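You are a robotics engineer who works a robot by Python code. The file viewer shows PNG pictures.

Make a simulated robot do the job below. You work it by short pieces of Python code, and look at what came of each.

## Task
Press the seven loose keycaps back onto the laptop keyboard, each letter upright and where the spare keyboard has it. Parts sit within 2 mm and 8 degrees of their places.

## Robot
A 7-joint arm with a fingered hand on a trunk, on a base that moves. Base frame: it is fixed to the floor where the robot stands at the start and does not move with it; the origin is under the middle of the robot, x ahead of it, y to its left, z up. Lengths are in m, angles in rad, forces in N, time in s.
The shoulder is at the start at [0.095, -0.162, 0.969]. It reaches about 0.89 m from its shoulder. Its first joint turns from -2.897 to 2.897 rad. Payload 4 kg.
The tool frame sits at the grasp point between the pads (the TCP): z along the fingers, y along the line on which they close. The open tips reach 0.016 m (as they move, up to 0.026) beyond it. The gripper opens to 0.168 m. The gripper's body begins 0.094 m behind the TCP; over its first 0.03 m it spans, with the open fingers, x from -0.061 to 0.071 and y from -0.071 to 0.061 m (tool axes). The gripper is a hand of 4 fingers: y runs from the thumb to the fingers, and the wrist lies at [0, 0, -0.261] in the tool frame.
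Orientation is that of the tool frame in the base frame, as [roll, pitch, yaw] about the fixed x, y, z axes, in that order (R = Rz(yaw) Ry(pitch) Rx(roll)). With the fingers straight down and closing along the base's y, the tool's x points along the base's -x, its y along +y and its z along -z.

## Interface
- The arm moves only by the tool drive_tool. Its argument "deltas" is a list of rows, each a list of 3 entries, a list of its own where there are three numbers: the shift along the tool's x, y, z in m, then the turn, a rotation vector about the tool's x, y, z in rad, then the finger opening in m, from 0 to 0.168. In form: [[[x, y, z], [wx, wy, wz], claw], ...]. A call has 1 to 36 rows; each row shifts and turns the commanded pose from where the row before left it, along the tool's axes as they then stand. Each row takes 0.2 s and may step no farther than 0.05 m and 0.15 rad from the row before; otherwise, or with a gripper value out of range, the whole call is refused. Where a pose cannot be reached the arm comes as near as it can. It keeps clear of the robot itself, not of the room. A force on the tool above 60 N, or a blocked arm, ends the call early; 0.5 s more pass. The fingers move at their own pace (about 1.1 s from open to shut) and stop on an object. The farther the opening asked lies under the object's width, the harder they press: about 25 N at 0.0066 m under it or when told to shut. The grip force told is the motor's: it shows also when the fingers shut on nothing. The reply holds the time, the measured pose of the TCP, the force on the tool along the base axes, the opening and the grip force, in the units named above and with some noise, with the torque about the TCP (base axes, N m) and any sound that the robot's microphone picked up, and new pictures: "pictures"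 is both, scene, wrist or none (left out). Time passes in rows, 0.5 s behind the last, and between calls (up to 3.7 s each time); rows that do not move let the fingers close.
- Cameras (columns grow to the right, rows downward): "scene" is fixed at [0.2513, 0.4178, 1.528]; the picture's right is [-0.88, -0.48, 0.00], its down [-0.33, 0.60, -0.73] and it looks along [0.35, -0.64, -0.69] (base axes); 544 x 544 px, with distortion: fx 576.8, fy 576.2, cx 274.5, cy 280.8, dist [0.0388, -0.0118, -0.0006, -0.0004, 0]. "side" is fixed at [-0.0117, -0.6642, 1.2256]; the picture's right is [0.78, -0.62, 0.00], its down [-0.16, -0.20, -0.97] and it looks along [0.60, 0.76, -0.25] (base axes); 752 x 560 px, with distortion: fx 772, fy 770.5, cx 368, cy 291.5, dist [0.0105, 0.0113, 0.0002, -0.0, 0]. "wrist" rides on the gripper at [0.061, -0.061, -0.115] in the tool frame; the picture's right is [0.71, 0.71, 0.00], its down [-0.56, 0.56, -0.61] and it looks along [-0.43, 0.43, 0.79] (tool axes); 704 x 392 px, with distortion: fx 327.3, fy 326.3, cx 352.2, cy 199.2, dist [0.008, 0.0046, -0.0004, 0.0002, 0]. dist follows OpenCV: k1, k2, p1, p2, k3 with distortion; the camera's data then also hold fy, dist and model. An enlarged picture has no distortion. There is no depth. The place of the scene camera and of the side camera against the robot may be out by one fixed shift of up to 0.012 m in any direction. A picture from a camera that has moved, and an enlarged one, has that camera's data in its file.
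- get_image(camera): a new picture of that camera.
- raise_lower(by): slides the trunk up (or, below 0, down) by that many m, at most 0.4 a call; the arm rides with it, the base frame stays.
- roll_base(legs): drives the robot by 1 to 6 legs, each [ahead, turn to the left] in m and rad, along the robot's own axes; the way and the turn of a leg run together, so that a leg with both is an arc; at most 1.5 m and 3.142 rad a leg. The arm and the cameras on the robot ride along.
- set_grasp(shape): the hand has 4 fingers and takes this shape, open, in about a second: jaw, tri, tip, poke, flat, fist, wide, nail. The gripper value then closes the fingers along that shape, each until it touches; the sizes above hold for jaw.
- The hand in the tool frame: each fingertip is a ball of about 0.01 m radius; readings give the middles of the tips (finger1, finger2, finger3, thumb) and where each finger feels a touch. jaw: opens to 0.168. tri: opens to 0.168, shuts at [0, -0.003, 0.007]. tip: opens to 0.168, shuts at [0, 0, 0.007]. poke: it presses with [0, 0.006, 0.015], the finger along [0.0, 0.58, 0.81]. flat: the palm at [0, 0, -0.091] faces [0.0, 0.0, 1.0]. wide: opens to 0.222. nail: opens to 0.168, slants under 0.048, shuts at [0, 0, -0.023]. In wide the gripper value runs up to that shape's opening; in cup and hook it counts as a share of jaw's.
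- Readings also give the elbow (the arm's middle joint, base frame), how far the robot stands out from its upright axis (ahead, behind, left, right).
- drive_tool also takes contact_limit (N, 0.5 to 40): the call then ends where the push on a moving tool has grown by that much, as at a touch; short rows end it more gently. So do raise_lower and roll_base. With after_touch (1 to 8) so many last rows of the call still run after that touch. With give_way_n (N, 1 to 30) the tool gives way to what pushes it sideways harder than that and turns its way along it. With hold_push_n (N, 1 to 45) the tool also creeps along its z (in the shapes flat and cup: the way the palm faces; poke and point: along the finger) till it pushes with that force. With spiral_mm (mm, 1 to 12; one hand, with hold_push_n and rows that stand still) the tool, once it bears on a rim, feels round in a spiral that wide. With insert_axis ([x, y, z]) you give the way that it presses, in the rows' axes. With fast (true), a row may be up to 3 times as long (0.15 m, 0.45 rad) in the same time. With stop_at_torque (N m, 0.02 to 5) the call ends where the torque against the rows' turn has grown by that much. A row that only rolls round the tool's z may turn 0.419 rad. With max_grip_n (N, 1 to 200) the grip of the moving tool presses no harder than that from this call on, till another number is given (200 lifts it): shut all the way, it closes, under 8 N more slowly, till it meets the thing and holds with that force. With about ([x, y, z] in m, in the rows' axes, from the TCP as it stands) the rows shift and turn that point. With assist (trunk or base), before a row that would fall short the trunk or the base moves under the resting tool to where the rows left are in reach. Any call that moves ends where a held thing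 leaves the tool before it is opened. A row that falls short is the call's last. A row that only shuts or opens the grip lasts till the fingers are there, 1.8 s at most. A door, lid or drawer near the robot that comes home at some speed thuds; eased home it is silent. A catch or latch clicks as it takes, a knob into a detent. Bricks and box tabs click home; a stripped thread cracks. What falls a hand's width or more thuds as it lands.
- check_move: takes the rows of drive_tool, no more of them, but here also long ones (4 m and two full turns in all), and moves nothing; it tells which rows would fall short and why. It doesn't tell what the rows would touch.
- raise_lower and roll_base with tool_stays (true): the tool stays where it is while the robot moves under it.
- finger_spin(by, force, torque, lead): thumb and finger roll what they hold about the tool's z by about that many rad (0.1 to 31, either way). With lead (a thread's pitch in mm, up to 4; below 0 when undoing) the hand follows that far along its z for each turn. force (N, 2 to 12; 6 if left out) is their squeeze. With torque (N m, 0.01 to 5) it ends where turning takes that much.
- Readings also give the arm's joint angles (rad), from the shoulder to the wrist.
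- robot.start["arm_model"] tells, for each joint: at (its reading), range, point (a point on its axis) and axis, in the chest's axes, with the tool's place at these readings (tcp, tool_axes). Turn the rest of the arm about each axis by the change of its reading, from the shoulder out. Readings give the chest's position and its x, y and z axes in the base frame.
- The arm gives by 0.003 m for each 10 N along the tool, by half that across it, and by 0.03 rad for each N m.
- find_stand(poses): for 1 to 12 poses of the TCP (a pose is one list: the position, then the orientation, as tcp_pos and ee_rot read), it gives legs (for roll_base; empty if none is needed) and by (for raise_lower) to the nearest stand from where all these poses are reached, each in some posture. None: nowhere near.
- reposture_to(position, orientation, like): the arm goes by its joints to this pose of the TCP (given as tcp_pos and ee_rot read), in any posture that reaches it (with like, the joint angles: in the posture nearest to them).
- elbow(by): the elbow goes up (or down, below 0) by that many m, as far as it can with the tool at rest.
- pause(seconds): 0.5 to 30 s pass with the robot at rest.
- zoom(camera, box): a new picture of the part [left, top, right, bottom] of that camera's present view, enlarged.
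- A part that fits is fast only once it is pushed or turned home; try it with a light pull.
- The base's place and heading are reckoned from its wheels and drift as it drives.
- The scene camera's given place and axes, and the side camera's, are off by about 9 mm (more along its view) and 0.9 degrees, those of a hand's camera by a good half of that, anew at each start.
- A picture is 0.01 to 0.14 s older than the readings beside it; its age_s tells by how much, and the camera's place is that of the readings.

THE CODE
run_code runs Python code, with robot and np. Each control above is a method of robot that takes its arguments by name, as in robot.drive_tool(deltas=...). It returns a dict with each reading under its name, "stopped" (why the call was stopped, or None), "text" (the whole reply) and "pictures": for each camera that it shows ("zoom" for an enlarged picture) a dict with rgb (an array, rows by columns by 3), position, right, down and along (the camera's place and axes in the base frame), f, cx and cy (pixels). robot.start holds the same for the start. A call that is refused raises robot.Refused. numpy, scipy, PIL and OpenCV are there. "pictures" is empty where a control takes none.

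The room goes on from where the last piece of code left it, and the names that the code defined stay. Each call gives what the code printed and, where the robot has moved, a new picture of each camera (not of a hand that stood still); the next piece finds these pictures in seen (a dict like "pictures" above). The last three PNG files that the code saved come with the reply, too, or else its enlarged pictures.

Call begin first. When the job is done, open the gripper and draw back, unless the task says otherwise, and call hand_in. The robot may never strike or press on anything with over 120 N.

Request:
begin()

```text
The code runs in /workdir/runs/start0.
time: 0.0
tcp_pos: [0.3287, -0.3636, 1.0863]
ee_rot: [3.141, 0.0, 3.141]
force: [0.9, 0.5, 0.2]
ft_torque: [0.02, 0.02, 0.0]
opening: 0.1682
grasp_force: 0.1
shape: jaw
fingertips: [[0.093, -0.0002, 0.0069], [-0.0004, 0.093, 0.0069], [-0.0928, 0.0005, 0.0073], [0.0003, -0.093, 0.0073]]
joint angles: [1.361, -0.564, -0.037, 1.607, -0.351, 1.571, -2.016]
elbow: [0.1137, -0.1813, 1.3099]
trunk travel left (down, up): [-0.533, 0.057]
robot x, y, heading: [0.0009, 0.001, -0.003]
stands out: [0.433, 0.255, 0.267, 0.47]
chest position: [0.0018, -0.0004, 1.0485]
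chest axes: [[1.0, 0.0, 0.0], [0.0, 1.0, 0.0001], [0.0, -0.0001, 1.0]]
at 0 s; pictures: scene, wrist, side
```

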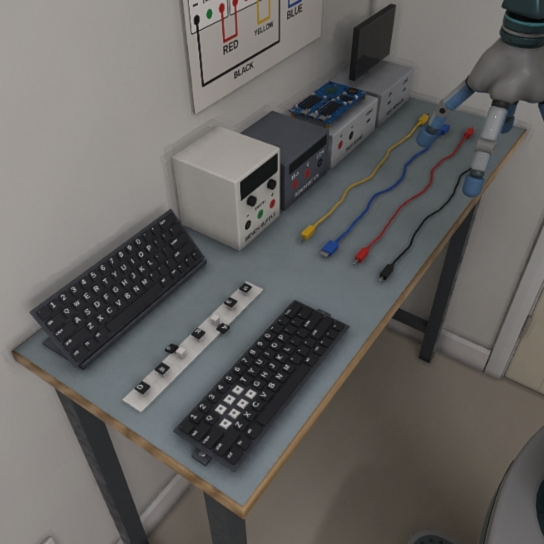

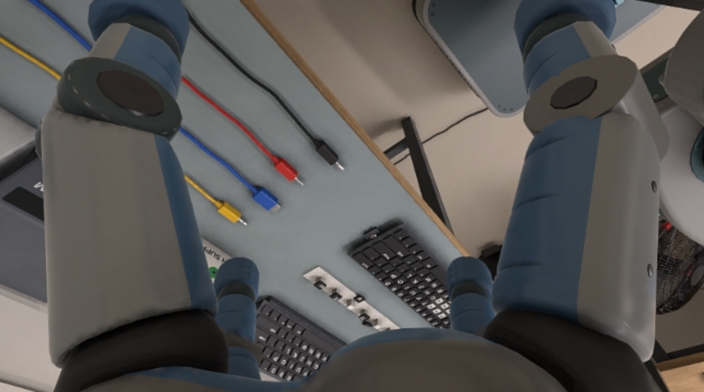

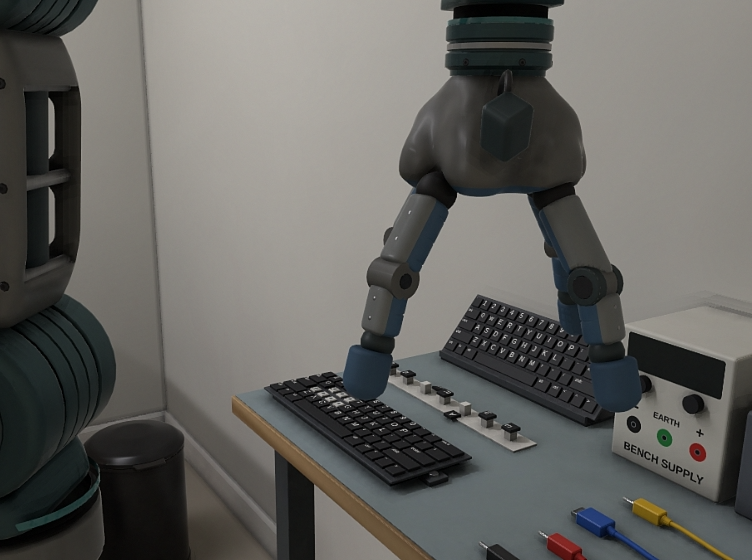

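```python
from PIL import Image
import json
print({k:v for k,v in robot.start.items() if k not in('pictures','text')})
for c,p in robot.start['pictures'].items():
    print(c,{k:(v if k!='rgb' else v.shape) for k,v in p.items()})
z1=robot.zoom(camera='scene',box=[110,270,280,440])
z2=robot.zoom(camera='scene',box=[170,350,290,470])
z3=robot.zoom(camera='scene',box=[25,200,215,390])
print(z1['text'])
```

```text
{'stopped': None, 'time': 0.0, 'tcp_pos': [0.3287, -0.3636, 1.0863], 'ee_rot': [3.141, 0.0, 3.141], 'force': [0.9, 0.5, 0.2], 'ft_torque': [0.02, 0.02, 0.0], 'opening': 0.1682, 'grasp_force': 0.1, 'shape': 'jaw', 'fingertips': [[0.093, -0.0002, 0.0069], [-0.0004, 0.093, 0.0069], [-0.0928, 0.0005, 0.0073], [0.0003, -0.093, 0.0073]], 'joint angles': [1.361, -0.564, -0.037, 1.607, -0.351, 1.571, -2.016], 'elbow': [0.1137, -0.1813, 1.3099], 'trunk travel left (down, up)': [-0.533, 0.057], 'robot x, y, heading': [0.0009, 0.001, -0.003], 'stands out': [0.433, 0.255, 0.267, 0.47], 'chest position': [0.0018, -0.0004, 1.0485], 'chest axes': [[1.0, 0.0, 0.0], [0.0, 1.0, 0.0001], [0.0, -0.0001, 1.0]], 'arm_model': {'at': [1.36066, -0.56409, -0.0363, 1.6071, -0.35081, 1.57062, -2.01673], 'range': [[-2.86234, 2.86234], [-2.35619, 2.35619], [-1.46608, 2.05949], [0.03491, 2.56563], [-1.46608, 1.46608], [-2.00713, 2.00713], [-3.00197, 3.00197]], 'point': [[0.06, 0.0001, -0.1597], [0.0946, -0.1623, -0.0797], [0.0946, -0.1623, 0.0001], [0.1131, -0.1811, 0.2635], [0.261, -0.3324, 0.2994], [0.3286, -0.3647, 0.2994], [0.3286, -0.3647, 0.2294]], 'axis': [[0.0, -0.0001, -1.0], [0.0, -0.0001, -1.0], [0.715, 0.6991, -0.0001], [0.715, 0.6991, -0.0001], [0.0, 0.0, -1.0], [0.4312, 0.9022, -0.0001], [0.0001, -0.0001, -1.0]], 'slides': [False, False, False, False, False, False, False], 'tcp':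 [0.3286, -0.3647, 0.0386], 'tool_axes': [[-1.0, 0.0, -0.0001], [0.0, 1.0, -0.0001], [0.0001, -0.0001, -1.0]]}}
scene {'position': array([0.2513, 0.4178, 1.528 ]), 'right': array([-0.8768, -0.4809,  0.    ]), 'down': array([-0.3301,  0.6019, -0.7272]), 'along': array([ 0.3497, -0.6376, -0.6864]), 'f': 576.8, 'cx': 274.5, 'cy': 280.8, 'fy': 576.2, 'dist': array([ 0.0388, -0.0118, -0.0006, -0.0004,  0.    ]), 'model': 'radial', 'age_s': 0.018, 'rgb': (544, 544, 3)}
wrist {'position': array([ 0.2679, -0.4254,  1.203 ]), 'right': array([-7.066e-01,  7.076e-01, -4.000e-04]), 'down': array([0.5575, 0.5569, 0.6157]), 'along': array([ 0.4359,  0.4348, -0.788 ]), 'f': 327.3, 'cx': 352.2, 'cy': 199.2, 'fy': 326.3, 'dist': array([ 0.008 ,  0.0046, -0.0004,  0.0002,  0.    ]), 'model': 'radial', 'age_s': 0.019, 'rgb': (392, 704, 3)}
side {'position': array([-0.0117, -0.6642,  1.2256]), 'right': array([ 0.7846, -0.6201,  0.    ]), 'down': array([-0.1575, -0.1993, -0.9672]), 'along': array([ 0.5997,  0.7588, -0.254 ]), 'f': 772.0, 'cx': 368.0, 'cy': 291.5, 'fy': 770.5, 'dist': array([ 0.0105,  0.0113,  0.0002, -0.    ,  0.    ]), 'model': 'radial', 'age_s': 0.024, 'rgb': (560, 752, 3)}
3.20 times; it has an f, cx and cy of its own
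at 0 s; pictures: 002_zoom.png, 003_zoom.png, 004_zoom.png
```

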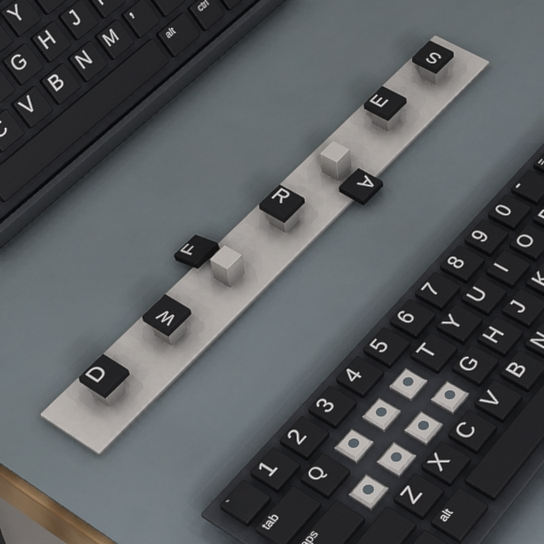

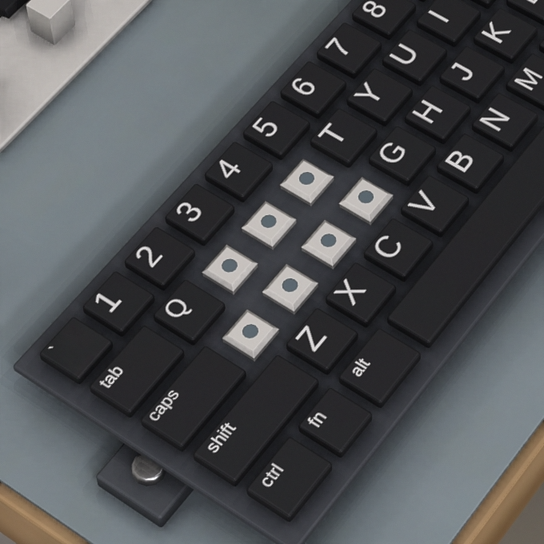

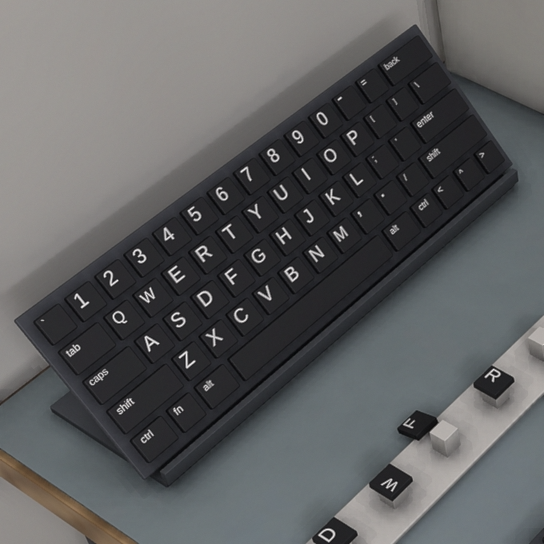

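```python
z1=robot.zoom(camera='side',box=[380,350,550,470])
z2=robot.zoom(camera='scene',box=[125,320,215,410])
z3=robot.zoom(camera='scene',box=[180,272,270,362])
print(z1['pictures']['zoom'].keys())
```

```text
dict_keys(['position', 'right', 'down', 'along', 'f', 'cx', 'cy', 'age_s', 'rgb'])
at 0 s; pictures: 005_zoom.png, 006_zoom.png, 007_zoom.png
```

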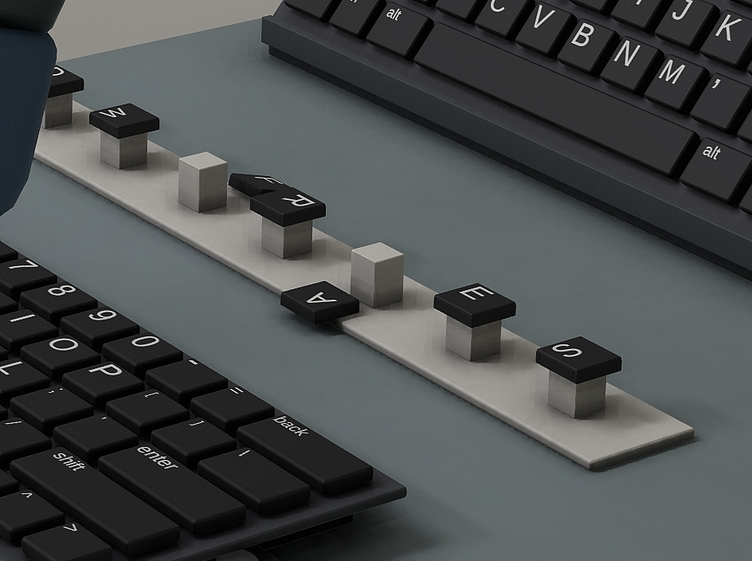

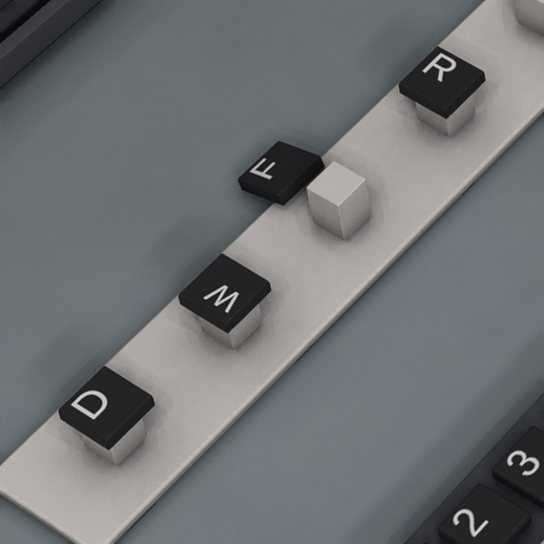

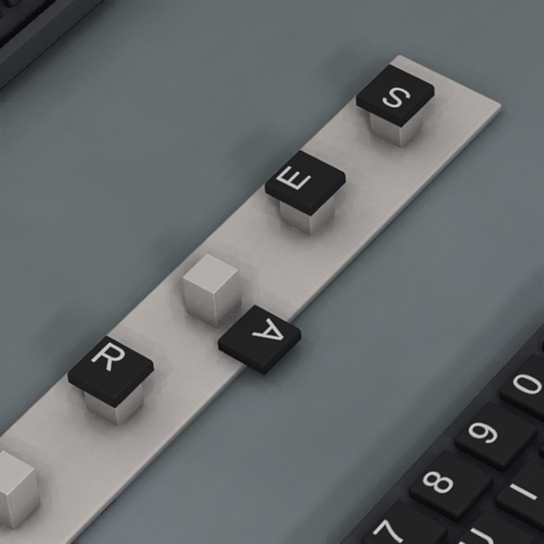

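```python
import cv2
from scipy.spatial.transform import Rotation as Rot
np.set_printoptions(precision=4,suppress=True,linewidth=160)
def ray(p,u,v):
    f=p['f'];fy=p.get('fy',f)
    if 'dist' in p:
        K=np.array([[f,0,p['cx']],[0,fy,p['cy']],[0,0,1.]])
        x,y=cv2.undistortPoints(np.array([[[u,v]]],float),K,np.array(p['dist'],float))[0,0]
    else:
        x,y=(u-p['cx'])/f,(v-p['cy'])/fy
    d=np.array(p['right'])*x+np.array(p['down'])*y+np.array(p['along'])
    return np.array(p['position'],float),d/np.linalg.norm(d)
def tri(rays):
    A=np.zeros((3,3));b=np.zeros(3)
    for o,d in rays:
        M=np.eye(3)-np.outer(d,d);A+=M;b+=M@o
    X=np.linalg.solve(A,b)
    return X,[np.linalg.norm((np.eye(3)-np.outer(d,d))@(X-o)) for o,d in rays]
def onz(p,u,v,z):
    o,d=ray(p,u,v);return o+d*(z-o[2])/d[2]
def proj(p,X):
    X=np.atleast_2d(X)-np.array(p['position'])
    c=np.stack([X@p['right'],X@p['down'],X@p['along']],1)
    x=c[:,0]/c[:,2];y=c[:,1]/c[:,2]
    if 'dist' in p:
        k1,k2,p1,p2,k3=p['dist'];r2=x*x+y*y;g=1+k1*r2+k2*r2**2+k3*r2**3
        x,y=x*g+2*p1*x*y+p2*(r2+2*x*x),y*g+p1*(r2+2*y*y)+2*p2*x*y
    return np.stack([p['cx']+p['f']*x,p['cy']+p.get('fy',p['f'])*y],1)
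S=z1['pictures']['zoom'];A_=z2['pictures']['zoom'];B_=z3['pictures']['zoom']
pts={'W':((124,115),A_,(225,285)),'post2':((202,161),A_,(339,181)),'R':((288,203),A_,(442,74)),'post4':((377,253),B_,(210,273)),'E':((474,299),B_,(305,178)),'S':((579,353),B_,(395,89)),'A':((320,295),B_,(260,334)),'stripc':((693,431),B_,(398,55)),'stripc2':((591,465),B_,(501,103))}
for k,(a,P,b) in pts.items():
    print(k,*tri([ray(S,*a),ray(P,*b)]))
```

```text
W [0.6293 0.0492 0.8705] [np.float64(0.010277903995250534), np.float64(0.0102779039952504)]
post2 [0.6248 0.0099 0.8693] [np.float64(0.010440866608218132), np.float64(0.01044086660821819)]
R [ 0.6214 -0.0296  0.8703] [np.float64(0.01090568964237645), np.float64(0.01090568964237661)]
post4 [ 0.6173 -0.0681  0.8692] [np.float64(0.01081902218857288), np.float64(0.010819022188572896)]
E [ 0.6131 -0.1074  0.8707] [np.float64(0.01091801606857503), np.float64(0.010918016068575077)]
S [ 0.6092 -0.1469  0.8711] [np.float64(0.011198954626164194), np.float64(0.01119895462616424)]
A [ 0.6002 -0.064   0.8598] [np.float64(0.010455834101133802), np.float64(0.010455834101133892)]
stripc [ 0.624  -0.1723  0.8554] [np.float64(0.011566212955797349), np.float64(0.011566212955797302)]
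stripc2 [ 0.5894 -0.1697  0.8555] [np.float64(0.011449966439360902), np.float64(0.011449966439360769)]
at 0 s; pictures: none, as the robot has not moved
```

```python
def show(r,keys=('stopped','time','tcp_pos','ee_rot','force','ft_torque','opening','grasp_force','fingertips')):
    print({k:r.get(k) for k in keys})
r=robot.set_grasp(shape='nail');print(r['text'])
for o in [0.048,0.026,0.016]:
    r=robot.drive_tool(deltas=[[[0,0,0],[0,0,0],o]]*3);show(r)
print(r.keys())
z=robot.zoom(camera='side',box=[380,200,620,440])
```

```text
time: 0.9
tcp_pos: [0.3287, -0.3636, 1.0863]
ee_rot: [3.141, 0.0, 3.141]
force: [0.1, 0.6, -0.4]
ft_torque: [0.01, -0.02, 0.01]
opening: 0.1682
grasp_force: 0.0
shape: nail
fingertips: [[0.1198, 0.0, -0.0089], [-0.0004, 0.093, 0.0069], [-0.12, -0.0002, -0.0088], [0.0003, -0.093, 0.0073]]
joint angles: [1.361, -0.564, -0.037, 1.607, -0.351, 1.571, -2.016]
elbow: [0.1137, -0.1813, 1.3099]
trunk travel left (down, up): [-0.533, 0.057]
robot x, y, heading: [0.0009, 0.001, -0.003]
stands out: [0.462, 0.255, 0.267, 0.47]
chest position: [0.0018, -0.0004, 1.0485]
chest axes: [[1.0, 0.0, 0.0], [0.0, 1.0, 0.0001], [0.0, -0.0001, 1.0]]
{'stopped': None, 'time': 3.8, 'tcp_pos': [0.3287, -0.3636, 1.0863], 'ee_rot': [3.141, 0.0, 3.141], 'force': [0.2, -0.5, 0.1], 'ft_torque': [0.01, 0.0, 0.0], 'opening': 0.0484, 'grasp_force': 0.0, 'fingertips': [[0.1243, 0.0, -0.0137], [-0.0006, 0.0332, -0.0237], [-0.1243, 0.0001, -0.0135], [-0.0001, -0.0329, -0.0222]]}
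{'stopped': None, 'time': 5.3, 'tcp_pos': [0.3287, -0.3636, 1.0863], 'ee_rot': [3.141, 0.0, 3.141], 'force': [-0.3, -0.7, -0.2], 'ft_torque': [0.01, -0.01, -0.01], 'opening': 0.0256, 'grasp_force': 0.1, 'fingertips': [[0.1235, 0.0007, -0.0119], [0.0001, 0.0218, -0.024], [-0.1242, 0.0008, -0.0117], [0.0004, -0.0223, -0.0234]]}
{'stopped': None, 'time': 6.5, 'tcp_pos': [0.3287, -0.3636, 1.0863], 'ee_rot': [3.141, 0.0, 3.141], 'force': [0.1, -0.2, 0.3], 'ft_torque': [0.03, 0.02, 0.03], 'opening': 0.0156, 'grasp_force': 0.0, 'fingertips': [[0.1235, 0.0007, -0.0119], [-0.0004, 0.0171, -0.024], [-0.123, 0.0003, -0.0119], [0.0001, -0.0177, -0.0228]]}
dict_keys(['stopped', 'text', 'time', 'tcp_pos', 'ee_rot', 'force', 'mean force', 'ft_torque', 'opening', 'grasp_force', 'shape', 'fingertips', 'joint angles', 'elbow', "joints allow a turn about the tool's z of", 'trunk travel left (down, up)', 'robot x, y, heading', 'stands out', 'chest position', 'chest axes', 'pictures'])
at 7 s; pictures: scene, wrist, side, 012_zoom.png
```

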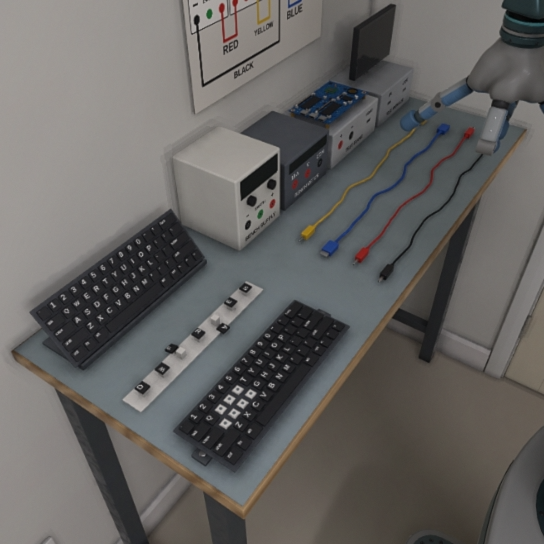

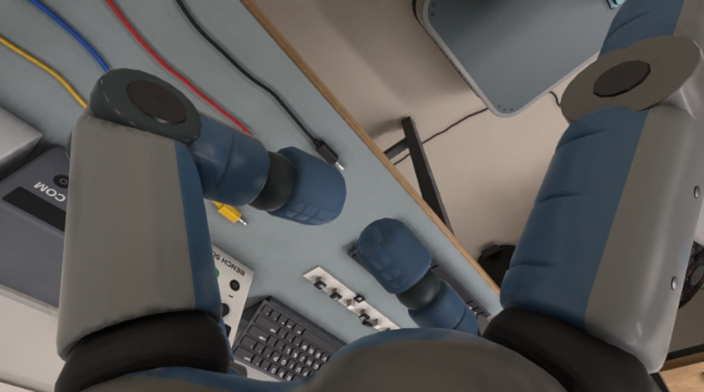

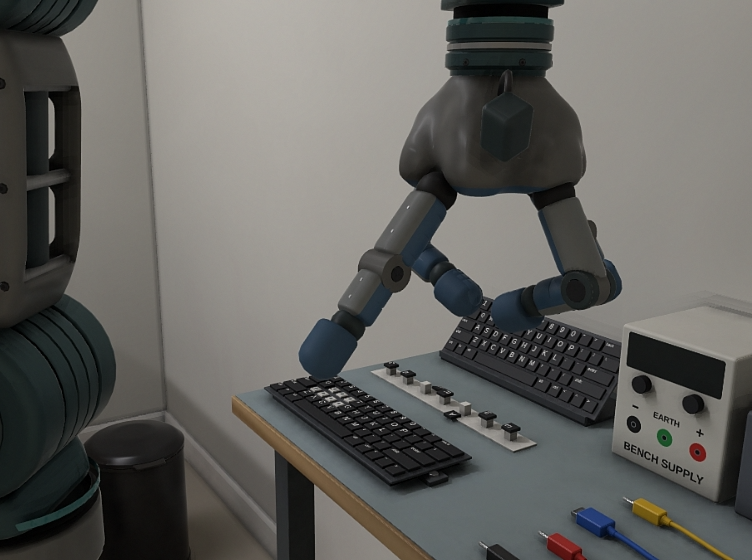

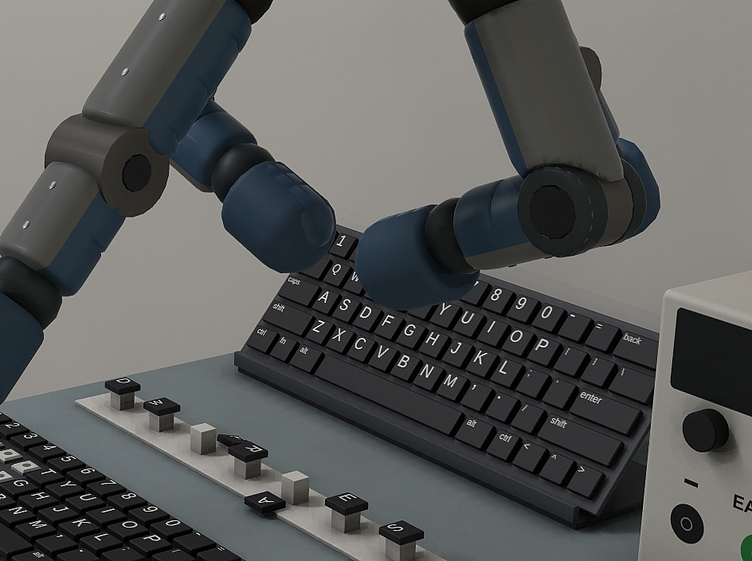

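```python
print(r['text'])
zz=robot.zoom(camera='wrist',box=[240,120,470,330])
r=robot.set_grasp(shape='tip');show(r)
for o in [0.048,0.026,0.016]:
    r=robot.drive_tool(deltas=[[[0,0,0],[0,0,0],o]]*3);show(r)
z=robot.zoom(camera='side',box=[380,220,620,460])
z=robot.zoom(camera='wrist',box=[240,100,470,310])
```

```text
time: 6.5
tcp_pos: [0.3287, -0.3636, 1.0863]
ee_rot: [3.141, 0.0, 3.141]
force: [0.1, -0.2, 0.3]
mean force: [0.02, -0.29, -0.05]
ft_torque: [0.03, 0.02, 0.03]
opening: 0.0156
grasp_force: 0.0
shape: nail
fingertips: [[0.1235, 0.0007, -0.0119], [-0.0004, 0.0171, -0.024], [-0.123, 0.0003, -0.0119], [0.0001, -0.0177, -0.0228]]
joint angles: [1.361, -0.564, -0.037, 1.607, -0.351, 1.571, -2.016]
elbow: [0.1137, -0.1813, 1.3099]
joints allow a turn about the tool's z of: [6.283, -1.571]
trunk travel left (down, up): [-0.533, 0.057]
robot x, y, heading: [0.0009, 0.001, -0.003]
stands out: [0.465, 0.255, 0.267, 0.453]
chest position: [0.0018, -0.0004, 1.0485]
chest axes: [[1.0, 0.0, 0.0], [0.0, 1.0, 0.0001], [0.0, -0.0001, 1.0]]
{'stopped': None, 'time': 7.5, 'tcp_pos': [0.3287, -0.3636, 1.0863], 'ee_rot': [3.141, 0.0, 3.141], 'force': [0.2, 0.6, -0.6], 'ft_torque': [0.0, 0.02, 0.01], 'opening': 0.167, 'grasp_force': 0.0, 'fingertips': [[0.1245, 0.0002, -0.0116], [0.0, 0.0904, 0.0074], [-0.1248, 0.0001, -0.0128], [0.0002, -0.0917, 0.0079]]}
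{'stopped': None, 'time': 10.1, 'tcp_pos': [0.3287, -0.3636, 1.0863], 'ee_rot': [3.141, 0.0, 3.141], 'force': [0.0, 0.0, -0.2], 'ft_torque': [0.01, 0.05, -0.03], 'opening': 0.0479, 'grasp_force': 0.0, 'fingertips': [[0.1245, 0.0002, -0.0116], [-0.0006, 0.0342, 0.0073], [-0.1248, 0.0001, -0.0128], [0.0001, -0.0338, 0.0071]]}
{'stopped': None, 'time': 11.9, 'tcp_pos': [0.3287, -0.3636, 1.0863], 'ee_rot': [3.141, 0.0, 3.141], 'force': [0.5, 0.6, -0.1], 'ft_torque': [0.03, 0.01, 0.0], 'opening': 0.0266, 'grasp_force': 0.0, 'fingertips': [[0.124, -0.0003, -0.0132], [0.0002, 0.0221, 0.0065], [-0.1248, 0.0001, -0.0128], [0.0001, -0.0221, 0.0063]]}
{'stopped': None, 'time': 13.1, 'tcp_pos': [0.3287, -0.3636, 1.0863], 'ee_rot': [3.141, 0.0, 3.141], 'force': [0.8, -1.0, 0.2], 'ft_torque': [-0.01, -0.01, 0.02], 'opening': 0.018, 'grasp_force': 0.1, 'fingertips': [[0.1245, -0.0007, -0.0121], [0.001, 0.0166, 0.0061], [-0.1242, 0.0007, -0.0122], [0.0001, -0.0169, 0.0062]]}
at 13 s; pictures: scene, wrist, side, 014_zoom.png, 019_zoom.png, 020_zoom.png
```

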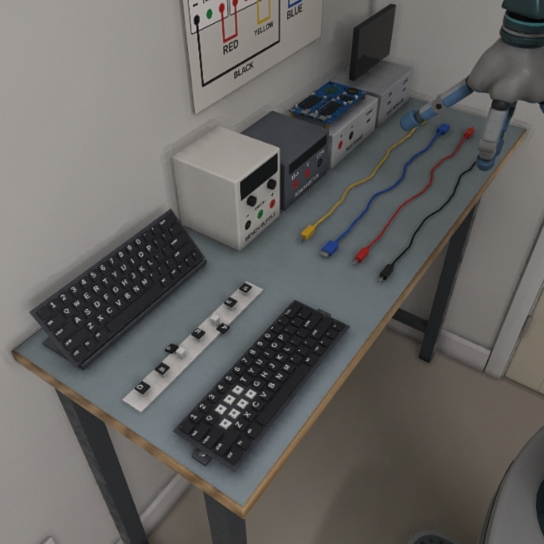

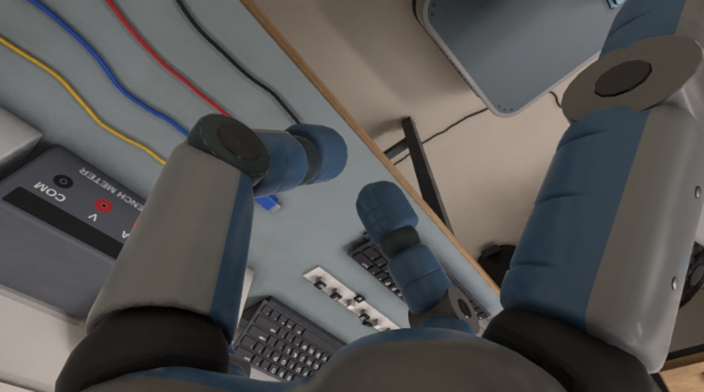

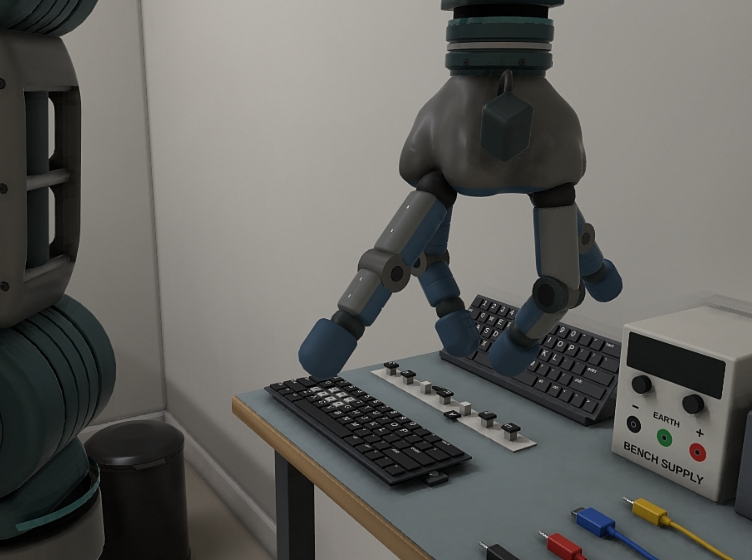

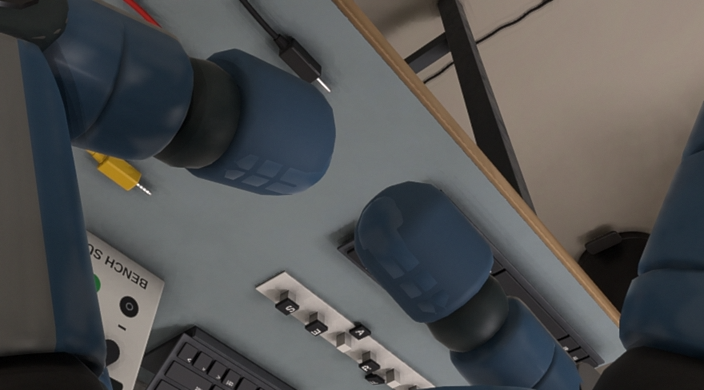

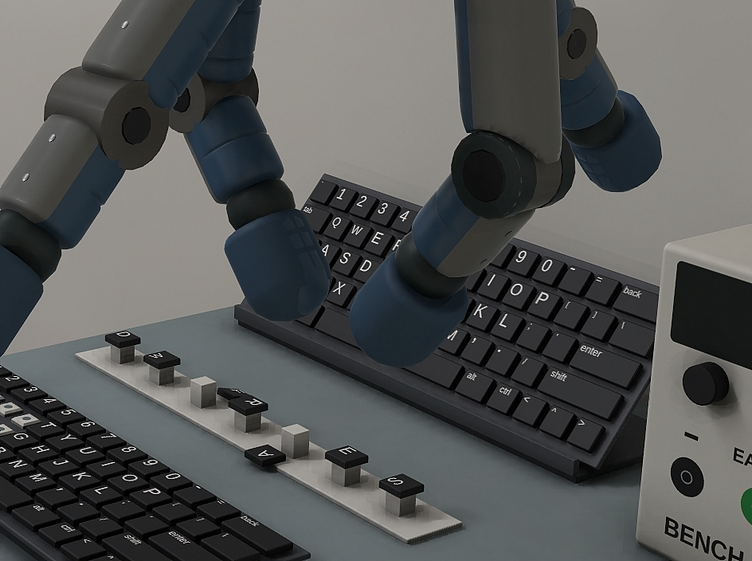

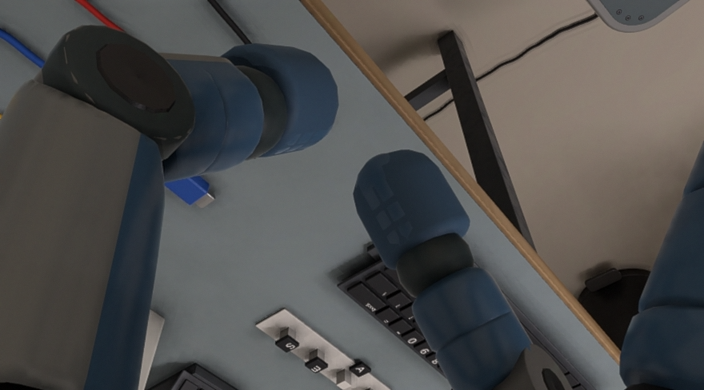

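```python
LAST=[r]
def Rof(r): return Rot.from_euler('xyz',r['ee_rot'])
def Ryaw(yd): return Rot.from_euler('xyz',[np.pi,0,np.radians(yd)])
def rows_to(p0,R0,p1,R1,op,step=0.04,astep=0.14,nmin=1):
    p0=np.array(p0,float);p1=np.array(p1,float)
    rv=(R0.inv()*R1).as_rotvec()
    n=max(nmin,int(np.ceil(np.linalg.norm(p1-p0)/step)),int(np.ceil(np.linalg.norm(rv)/astep)))
    rows=[];Rc=R0
    for i in range(n):
        rows.append([Rc.inv().apply((p1-p0)/n).tolist(),(rv/n).tolist(),float(op)])
        Rc=Rc*Rot.from_rotvec(rv/n)
    return rows
OP=[0.016]
def drive(rows,**kw):
    r=robot.drive_tool(deltas=rows,**kw);LAST[0]=r;OP[0]=rows[-1][2];return r
def goto(p,R=None,op=None,step=0.04,astep=0.14,nmin=1,**kw):
    r=LAST[0]
    if R is None: R=Rof(r)
    elif np.isscalar(R): R=Ryaw(R)
    if op is None: op=OP[0]
    rows=rows_to(r['tcp_pos'],Rof(r),p,R,op,step,astep,nmin)
    for i in range(0,len(rows),36):
        r=drive(rows[i:i+36],**kw)
        if r['stopped']: print('STOPPED',r['stopped']);break
    return r
rows=rows_to(r['tcp_pos'],Rof(r),[0.55,0.0,1.06],Ryaw(84),0.1)
print(robot.check_move(deltas=rows)['text'])
for y in [-96,-6,84,174]:
    for p in ([0.62,0.09,0.87],[0.61,-0.15,0.87],[0.52,0.07,0.87]):
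        print(y,p,robot.find_stand(poses=[p+[np.pi,0,np.radians(y)]])['text'][:150])
```

```text
every row is in reach
fingertips at the last pose, as now bent (base frame): [[0.563, 0.122, 1.073], [0.567, -0.003, 1.055], [0.537, -0.124, 1.073], [0.533, 0.001, 1.055]]
-96 [0.62, 0.09, 0.87] legs: [[0.0, 0.785], [0.1061, 0.0], [0.0, -0.785]]
by: 0.0
-96 [0.61, -0.15, 0.87] legs: [[0.075, 0.0]]
by: 0.0
-96 [0.52, 0.07, 0.87] legs: []
by: 0.0
-6 [0.62, 0.09, 0.87] legs: [[0.0, 0.785], [0.1061, 0.0], [0.0, -0.785]]
by: 0.0
-6 [0.61, -0.15, 0.87] legs: [[0.075, 0.0]]
by: 0.0
-6 [0.52, 0.07, 0.87] legs: []
by: 0.0
84 [0.62, 0.09, 0.87] legs: [[0.0, 0.785], [0.1061, 0.0], [0.0, -0.785]]
by: 0.0
84 [0.61, -0.15, 0.87] legs: [[0.075, 0.0]]
by: 0.0
84 [0.52, 0.07, 0.87] legs: []
by: 0.0
174 [0.62, 0.09, 0.87] legs: [[0.0, 0.785], [0.1061, 0.0], [0.0, -0.785]]
by: 0.0
174 [0.61, -0.15, 0.87] legs: [[0.075, 0.0]]
by: 0.0
174 [0.52, 0.07, 0.87] legs: []
by: 0.0
at 13 s; pictures: scene, wrist, side
```

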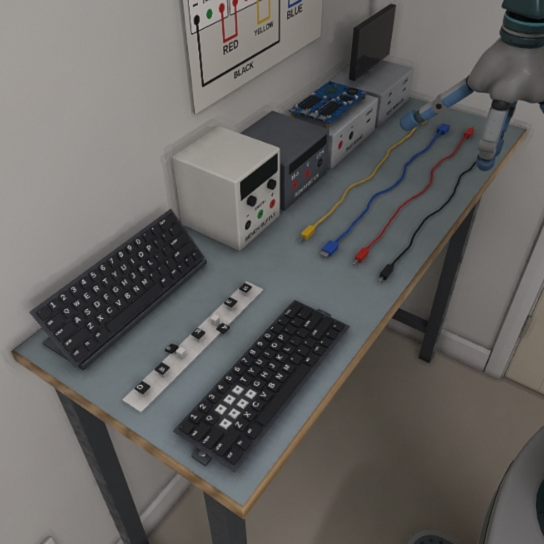

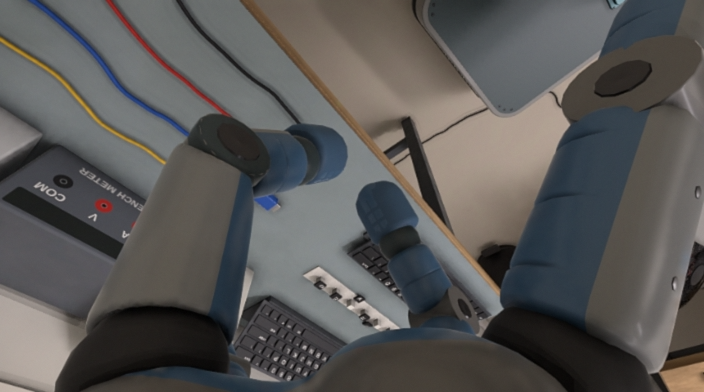

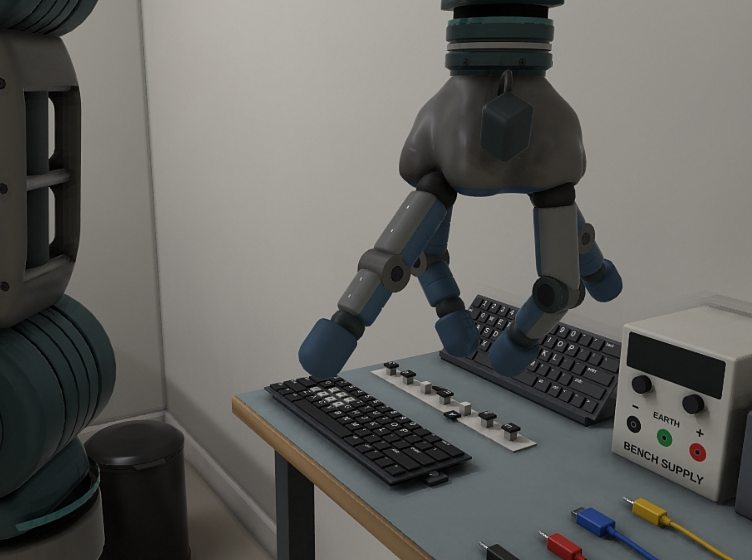

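```python
sc=robot.start['pictures']['scene'];sd=robot.start['pictures']['side']
for n,(u,v) in {'corner near':(245,510),'corner far-left':(13,352),'corner right':(526,130),'edge mid':(400,300),'kb1':(174,430),'kb2':(234,470),'kb3':(349,326),'kb4':(296,299),'supply fl':(238,250),'supply fr':(282,210),'spare fl':(82,367),'spare fr':(208,262)}.items():
    print(n,onz(sc,u,v,0.853))
print('leg',onz(sc,427,361,0))
print('side corner',onz(sd,232,397,0.853),onz(sd,420,552,0.853))
print(robot.find_stand(poses=[p+[np.pi,0,np.radians(y)] for y in(-96,84,174) for p in ([0.65,0.1,0.87],[0.63,-0.15,0.87],[0.50,0.07,0.87],[0.65,0.1,0.97])])['text'])
for p in ([0.63,0.09,0.87],[0.61,-0.15,0.87]):
    print(robot.check_move(deltas=rows_to(r['tcp_pos'],Rof(r),p,Ryaw(84),0.1))['text'])
```

```text
corner near [0.434 0.158 0.853]
corner far-left [0.8635 0.1154 0.853 ]
corner right [ 0.3276 -0.9399  0.853 ]
edge mid [ 0.3921 -0.268   0.853 ]
kb1 [0.5731 0.1099 0.853 ]
kb2 [0.4726 0.1205 0.853 ]
kb3 [ 0.4426 -0.1746  0.853 ]
kb4 [ 0.543  -0.1879  0.853 ]
supply fl [ 0.692  -0.2486  0.853 ]
supply fr [ 0.6795 -0.3936  0.853 ]
spare fl [0.7538 0.088  0.853 ]
spare fr [ 0.7213 -0.1952  0.853 ]
leg [ 0.3924 -0.9035  0.    ]
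side corner [0.4127 0.1466 0.853 ] [ 0.373  -0.2471  0.853 ]
legs: [[0.0, 0.785], [0.2121, 0.0], [0.0, -0.785]]
by: 0.0
every row is in reach
fingertips at the last pose, as now bent (base frame): [[0.643, 0.212, 0.883], [0.647, 0.087, 0.865], [0.617, -0.034, 0.883], [0.613, 0.091, 0.865]]
every row is in reach
fingertips at the last pose, as now bent (base frame): [[0.623, -0.028, 0.883], [0.627, -0.153, 0.865], [0.597, -0.274, 0.883], [0.593, -0.149, 0.865]]
at 13 s; pictures: scene, wrist, side
```

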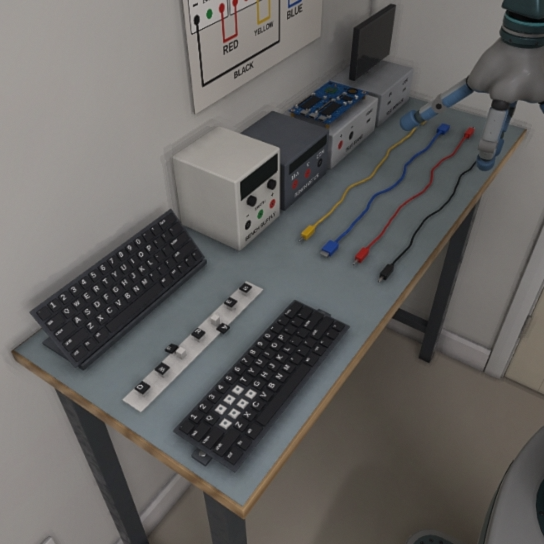

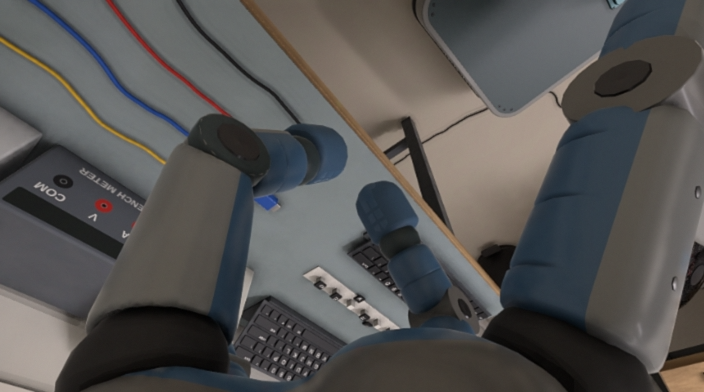

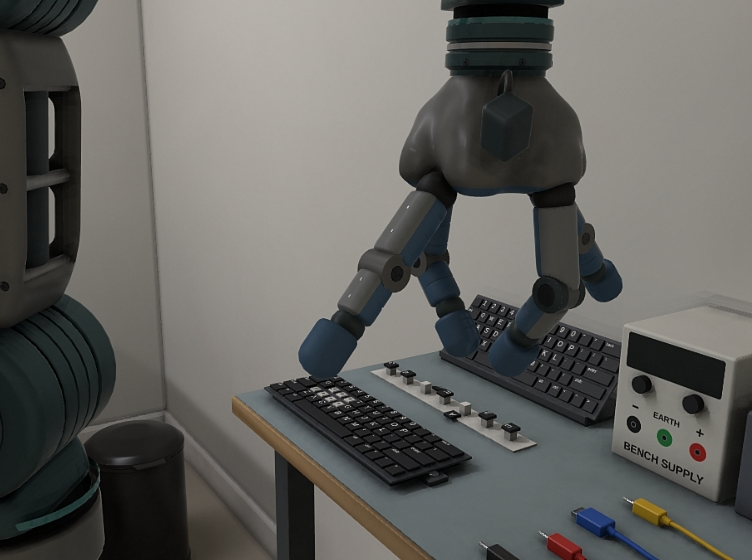

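```python
r=goto([0.55,0.0,1.06],84,0.1);print(r['text'])
r=goto([0.56,0.02,0.96],84,0.1,step=0.02,contact_limit=8);print(r['text'])
```

```text
time: 15.9
tcp_pos: [0.5496, -0.0005, 1.0591]
ee_rot: [3.14, 0.002, 1.462]
force: [0.1, 0.2, -0.2]
ft_torque: [-0.02, -0.05, -0.01]
opening: 0.0994
grasp_force: 0.0
shape: tip
fingertips: [[0.1242, -0.0005, -0.0128], [0.0006, 0.0593, 0.0074], [-0.124, -0.0005, -0.0133], [0.0001, -0.0583, 0.0068]]
joint angles: [0.358, -0.534, 0.058, 1.595, 0.021, 1.489, 0.264]
elbow: [0.2657, -0.0492, 1.306]
joints allow a turn about the tool's z of: [2.967, -4.538]
trunk travel left (down, up): [-0.533, 0.057]
robot x, y, heading: [0.0009, 0.001, -0.003]
stands out: [0.643, 0.255, 0.267, 0.267]
chest position: [0.0016, -0.0006, 1.0485]
chest axes: [[1.0, 0.0001, 0.0002], [-0.0001, 1.0, 0.0003], [-0.0002, -0.0003, 1.0]]
time: 20.3
tcp_pos: [0.5607, 0.0194, 0.9614]
ee_rot: [3.138, 0.0, 1.466]
force: [-0.7, -0.6, 0.2]
ft_torque: [0.01, 0.03, -0.02]
opening: 0.0994
grasp_force: 0.1
shape: tip
fingertips: [[0.1242, -0.0005, -0.0128], [0.0006, 0.0593, 0.0074], [-0.124, -0.0005, -0.0133], [0.0001, -0.0583, 0.0068]]
joint angles: [0.347, -0.565, 0.148, 1.831, 0.002, 1.159, 0.319]
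elbow: [0.2912, -0.0408, 1.303]
joints allow a turn about the tool's z of: [2.967, -3.491]
trunk travel left (down, up): [-0.533, 0.057]
robot x, y, heading: [0.0009, 0.001, -0.003]
stands out: [0.653, 0.255, 0.267, 0.267]
chest position: [0.002, -0.0002, 1.0485]
chest axes: [[1.0, 0.0, -0.0002], [0.0, 1.0, -0.0001], [0.0002, 0.0001, 1.0]]
at 20 s; pictures: scene, wrist, side
```

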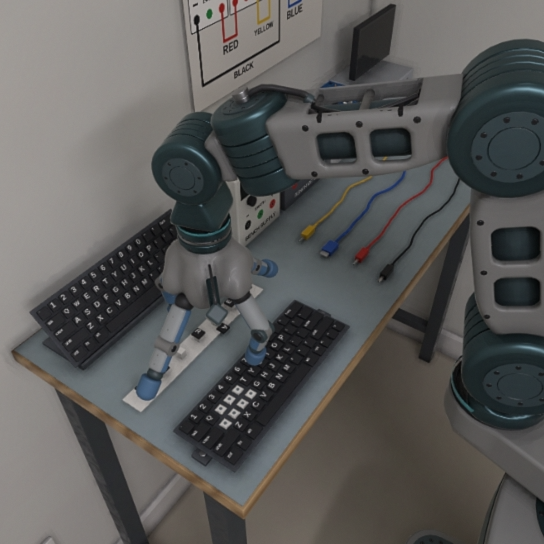

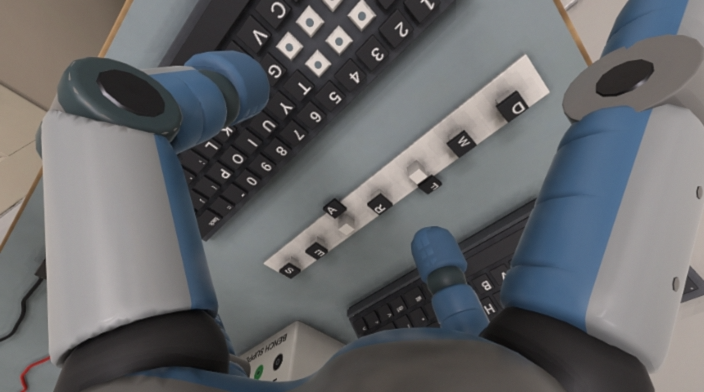

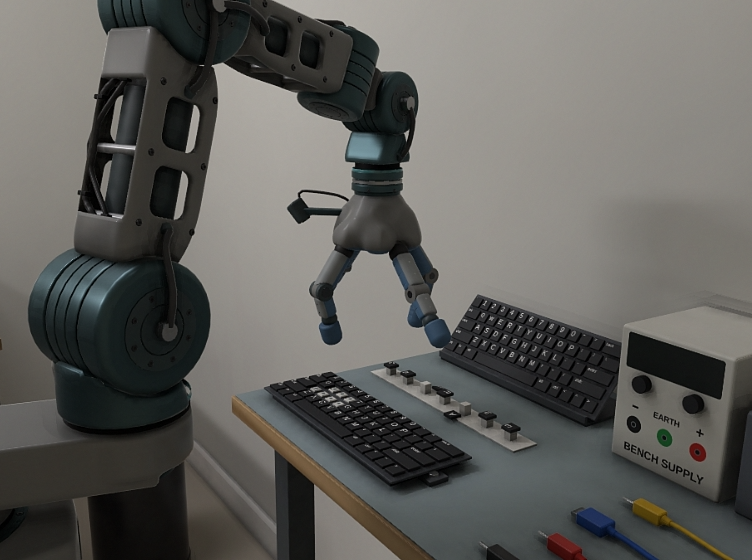

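```python
import os,pickle
def snap(center=None,half=None,box=None,cam='wrist'):
    """zoom on a base-frame point; returns picture dict with the readings attached"""
    if box is None:
        p=robot.get_image(camera=cam)['pictures'][cam]
        u,v=proj(p,center)[0];H,W=p['rgb'].shape[:2]
        hw=half*W/H;hh=half
        u=np.clip(u,hw,W-hw);v=np.clip(v,hh,H-hh)
        box=[int(round(u-hw)),int(round(v-hh)),int(round(u+hw)),int(round(v+hh))]
    z=robot.zoom(camera=cam,box=box)
    P=dict(z['pictures']['zoom']);P['tcp']=np.array(LAST[0]['tcp_pos']);P['rot']=np.array(LAST[0]['ee_rot']);P['box']=box
    return P
def still(n=2,**kw): return drive([[[0,0,0],[0,0,0],OP[0]]]*n,**kw)
g=robot.get_image(camera='wrist');print(g.keys(),g['text'])
Pa=snap(box=[400,40,570,210]);Pb=snap(box=[255,160,425,300])
print(Pa['rgb'].shape,Pb['rgb'].shape)
w=seen['wrist']
print(onz(w,318,63,0.86),onz(w,360,15,0.86))
```

```text
dict_keys(['stopped', 'text', 'taken', 'pictures']) taken
(390, 704, 3) (390, 704, 3)
[0.5273 0.0263 0.86  ] [0.5308 0.0635 0.86  ]
at 20 s; pictures: 044_zoom.png, 045_zoom.png
```

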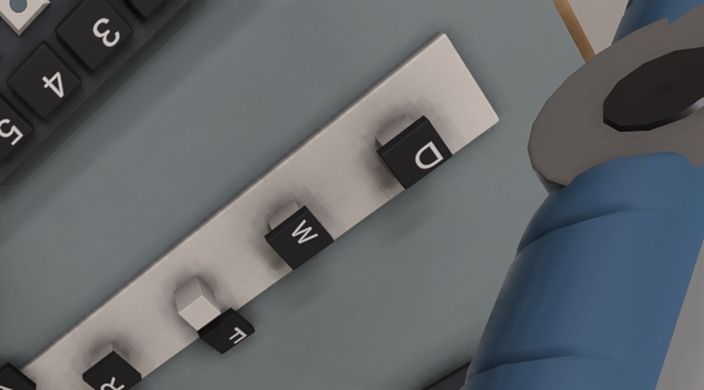

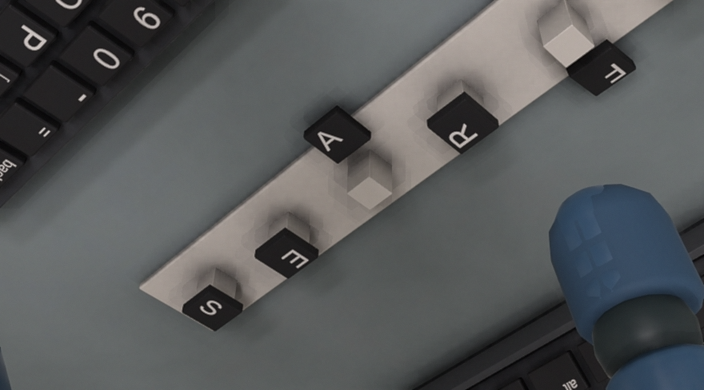

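```python
views=[]
C0=np.array([0.522,0.048,0.86])
def grab(tag,center=C0,half=60):
    r=still(2)
    P=snap(center,half);P['tag']=tag;views.append(P);return P
seq=[(84,[0.535,0.04,0.95]),(84,[0.525,0.048,0.915]),(129,[0.525,0.048,0.93]),(174,[0.525,0.048,0.915]),(219,[0.525,0.048,0.93]),(264,[0.525,0.048,0.915]),(264,[0.525,0.048,0.96]),(174,[0.50,0.07,0.95]),(84,[0.50,0.06,0.93]),(39,[0.525,0.048,0.93]),(-6,[0.525,0.048,0.915]),(-51,[0.525,0.048,0.93]),(-6,[0.53,0.03,0.96]),(84,[0.53,0.05,0.94])]
for y,p in seq:
    r=goto(p,y,0.12,step=0.02,astep=0.12)
    if r['stopped']:break
    P=grab((y,p));print(y,p,P['tcp'],P['rot'],LAST[0]['joint angles'])
def sheet(ims,cols,fn,scale=1):
    h,w=ims[0].shape[:2];rows=(len(ims)+cols-1)//cols
    M=np.zeros((rows*h,cols*w,3),np.uint8)
    for i,m in enumerate(ims): M[i//cols*h:i//cols*h+m.shape[0],i%cols*w:i%cols*w+m.shape[1]]=m[:h,:w]
    if scale!=1:M=cv2.resize(M,None,fx=scale,fy=scale,interpolation=cv2.INTER_AREA)
    Image.fromarray(M).save(fn)
sheet([v['rgb'] for v in views],3,'cal.png',0.7)
```

```text
84 [0.535, 0.04, 0.95] [0.5333 0.0397 0.9512] [-3.133 -0.003  1.465] [0.372, -0.668, 0.106, 1.923, -0.014, 1.119, 0.414]
84 [0.525, 0.048, 0.915] [0.5252 0.0473 0.9139] [3.136 0.001 1.474] [0.367, -0.7, 0.129, 2.032, 0.002, 0.977, 0.428]
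129 [0.525, 0.048, 0.93] [0.5252 0.0497 0.9301] [-3.14   0.     2.248] [0.431, -0.792, 0.134, 1.963, 0.0, 1.045, -0.318]
174 [0.525, 0.048, 0.915] [0.5256 0.0474 0.9144] [-3.139 -0.005  3.036] [0.503, -0.881, 0.19, 1.951, 0.0, 1.005, -1.086]
219 [0.525, 0.048, 0.93] [0.5246 0.0475 0.9299] [ 3.137  0.002 -2.458] [0.562, -0.953, 0.185, 1.897, -0.007, 1.058, -1.854]
264 [0.525, 0.048, 0.915] [0.5254 0.0491 0.9154] [-3.136  0.002 -1.678] [0.613, -1.026, 0.232, 1.89, 0.002, 1.014, -2.621]
264 [0.525, 0.048, 0.96] [0.5242 0.048  0.9591] [ 3.141 -0.002 -1.669] [0.592, -1.0, 0.166, 1.812, 0.005, 1.166, -2.637]
174 [0.5, 0.07, 0.95] [0.5013 0.069  0.9514] [-3.14  -0.001  3.03 ] [0.478, -0.942, 0.075, 1.958, 0.003, 1.108, -0.997]
84 [0.5, 0.06, 0.93] [0.4999 0.0617 0.9302] [3.138 0.001 1.467] [0.319, -0.702, 0.017, 2.105, 0.002, 1.016, 0.483]
39 [0.525, 0.048, 0.93] [0.5245 0.0471 0.9312] [-3.141  0.003  0.683] [0.265, -0.557, 0.07, 2.042, -0.002, 1.033, 1.18]
-6 [0.525, 0.048, 0.915] [0.5239 0.0492 0.9133] [-3.136 -0.003 -0.107] [0.15, -0.386, 0.065, 2.112, -0.007, 0.96, 1.918]
-51 [0.525, 0.048, 0.93] [0.5251 0.0473 0.9307] [-3.141  0.004 -0.892] [0.056, -0.239, 0.026, 2.091, -0.005, 1.025, 2.649]
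-6 [0.53, 0.03, 0.96] [0.53   0.0284 0.9612] [ 3.135 -0.003 -0.106] [0.178, -0.377, 0.009, 2.002, 0.017, 1.131, 1.862]
84 [0.53, 0.05, 0.94] [0.5311 0.0519 0.9393] [ 3.141 -0.001  1.467] [0.344, -0.674, 0.108, 1.962, -0.003, 1.072, 0.436]
at 55 s; pictures: scene, wrist, side, cal.png
```

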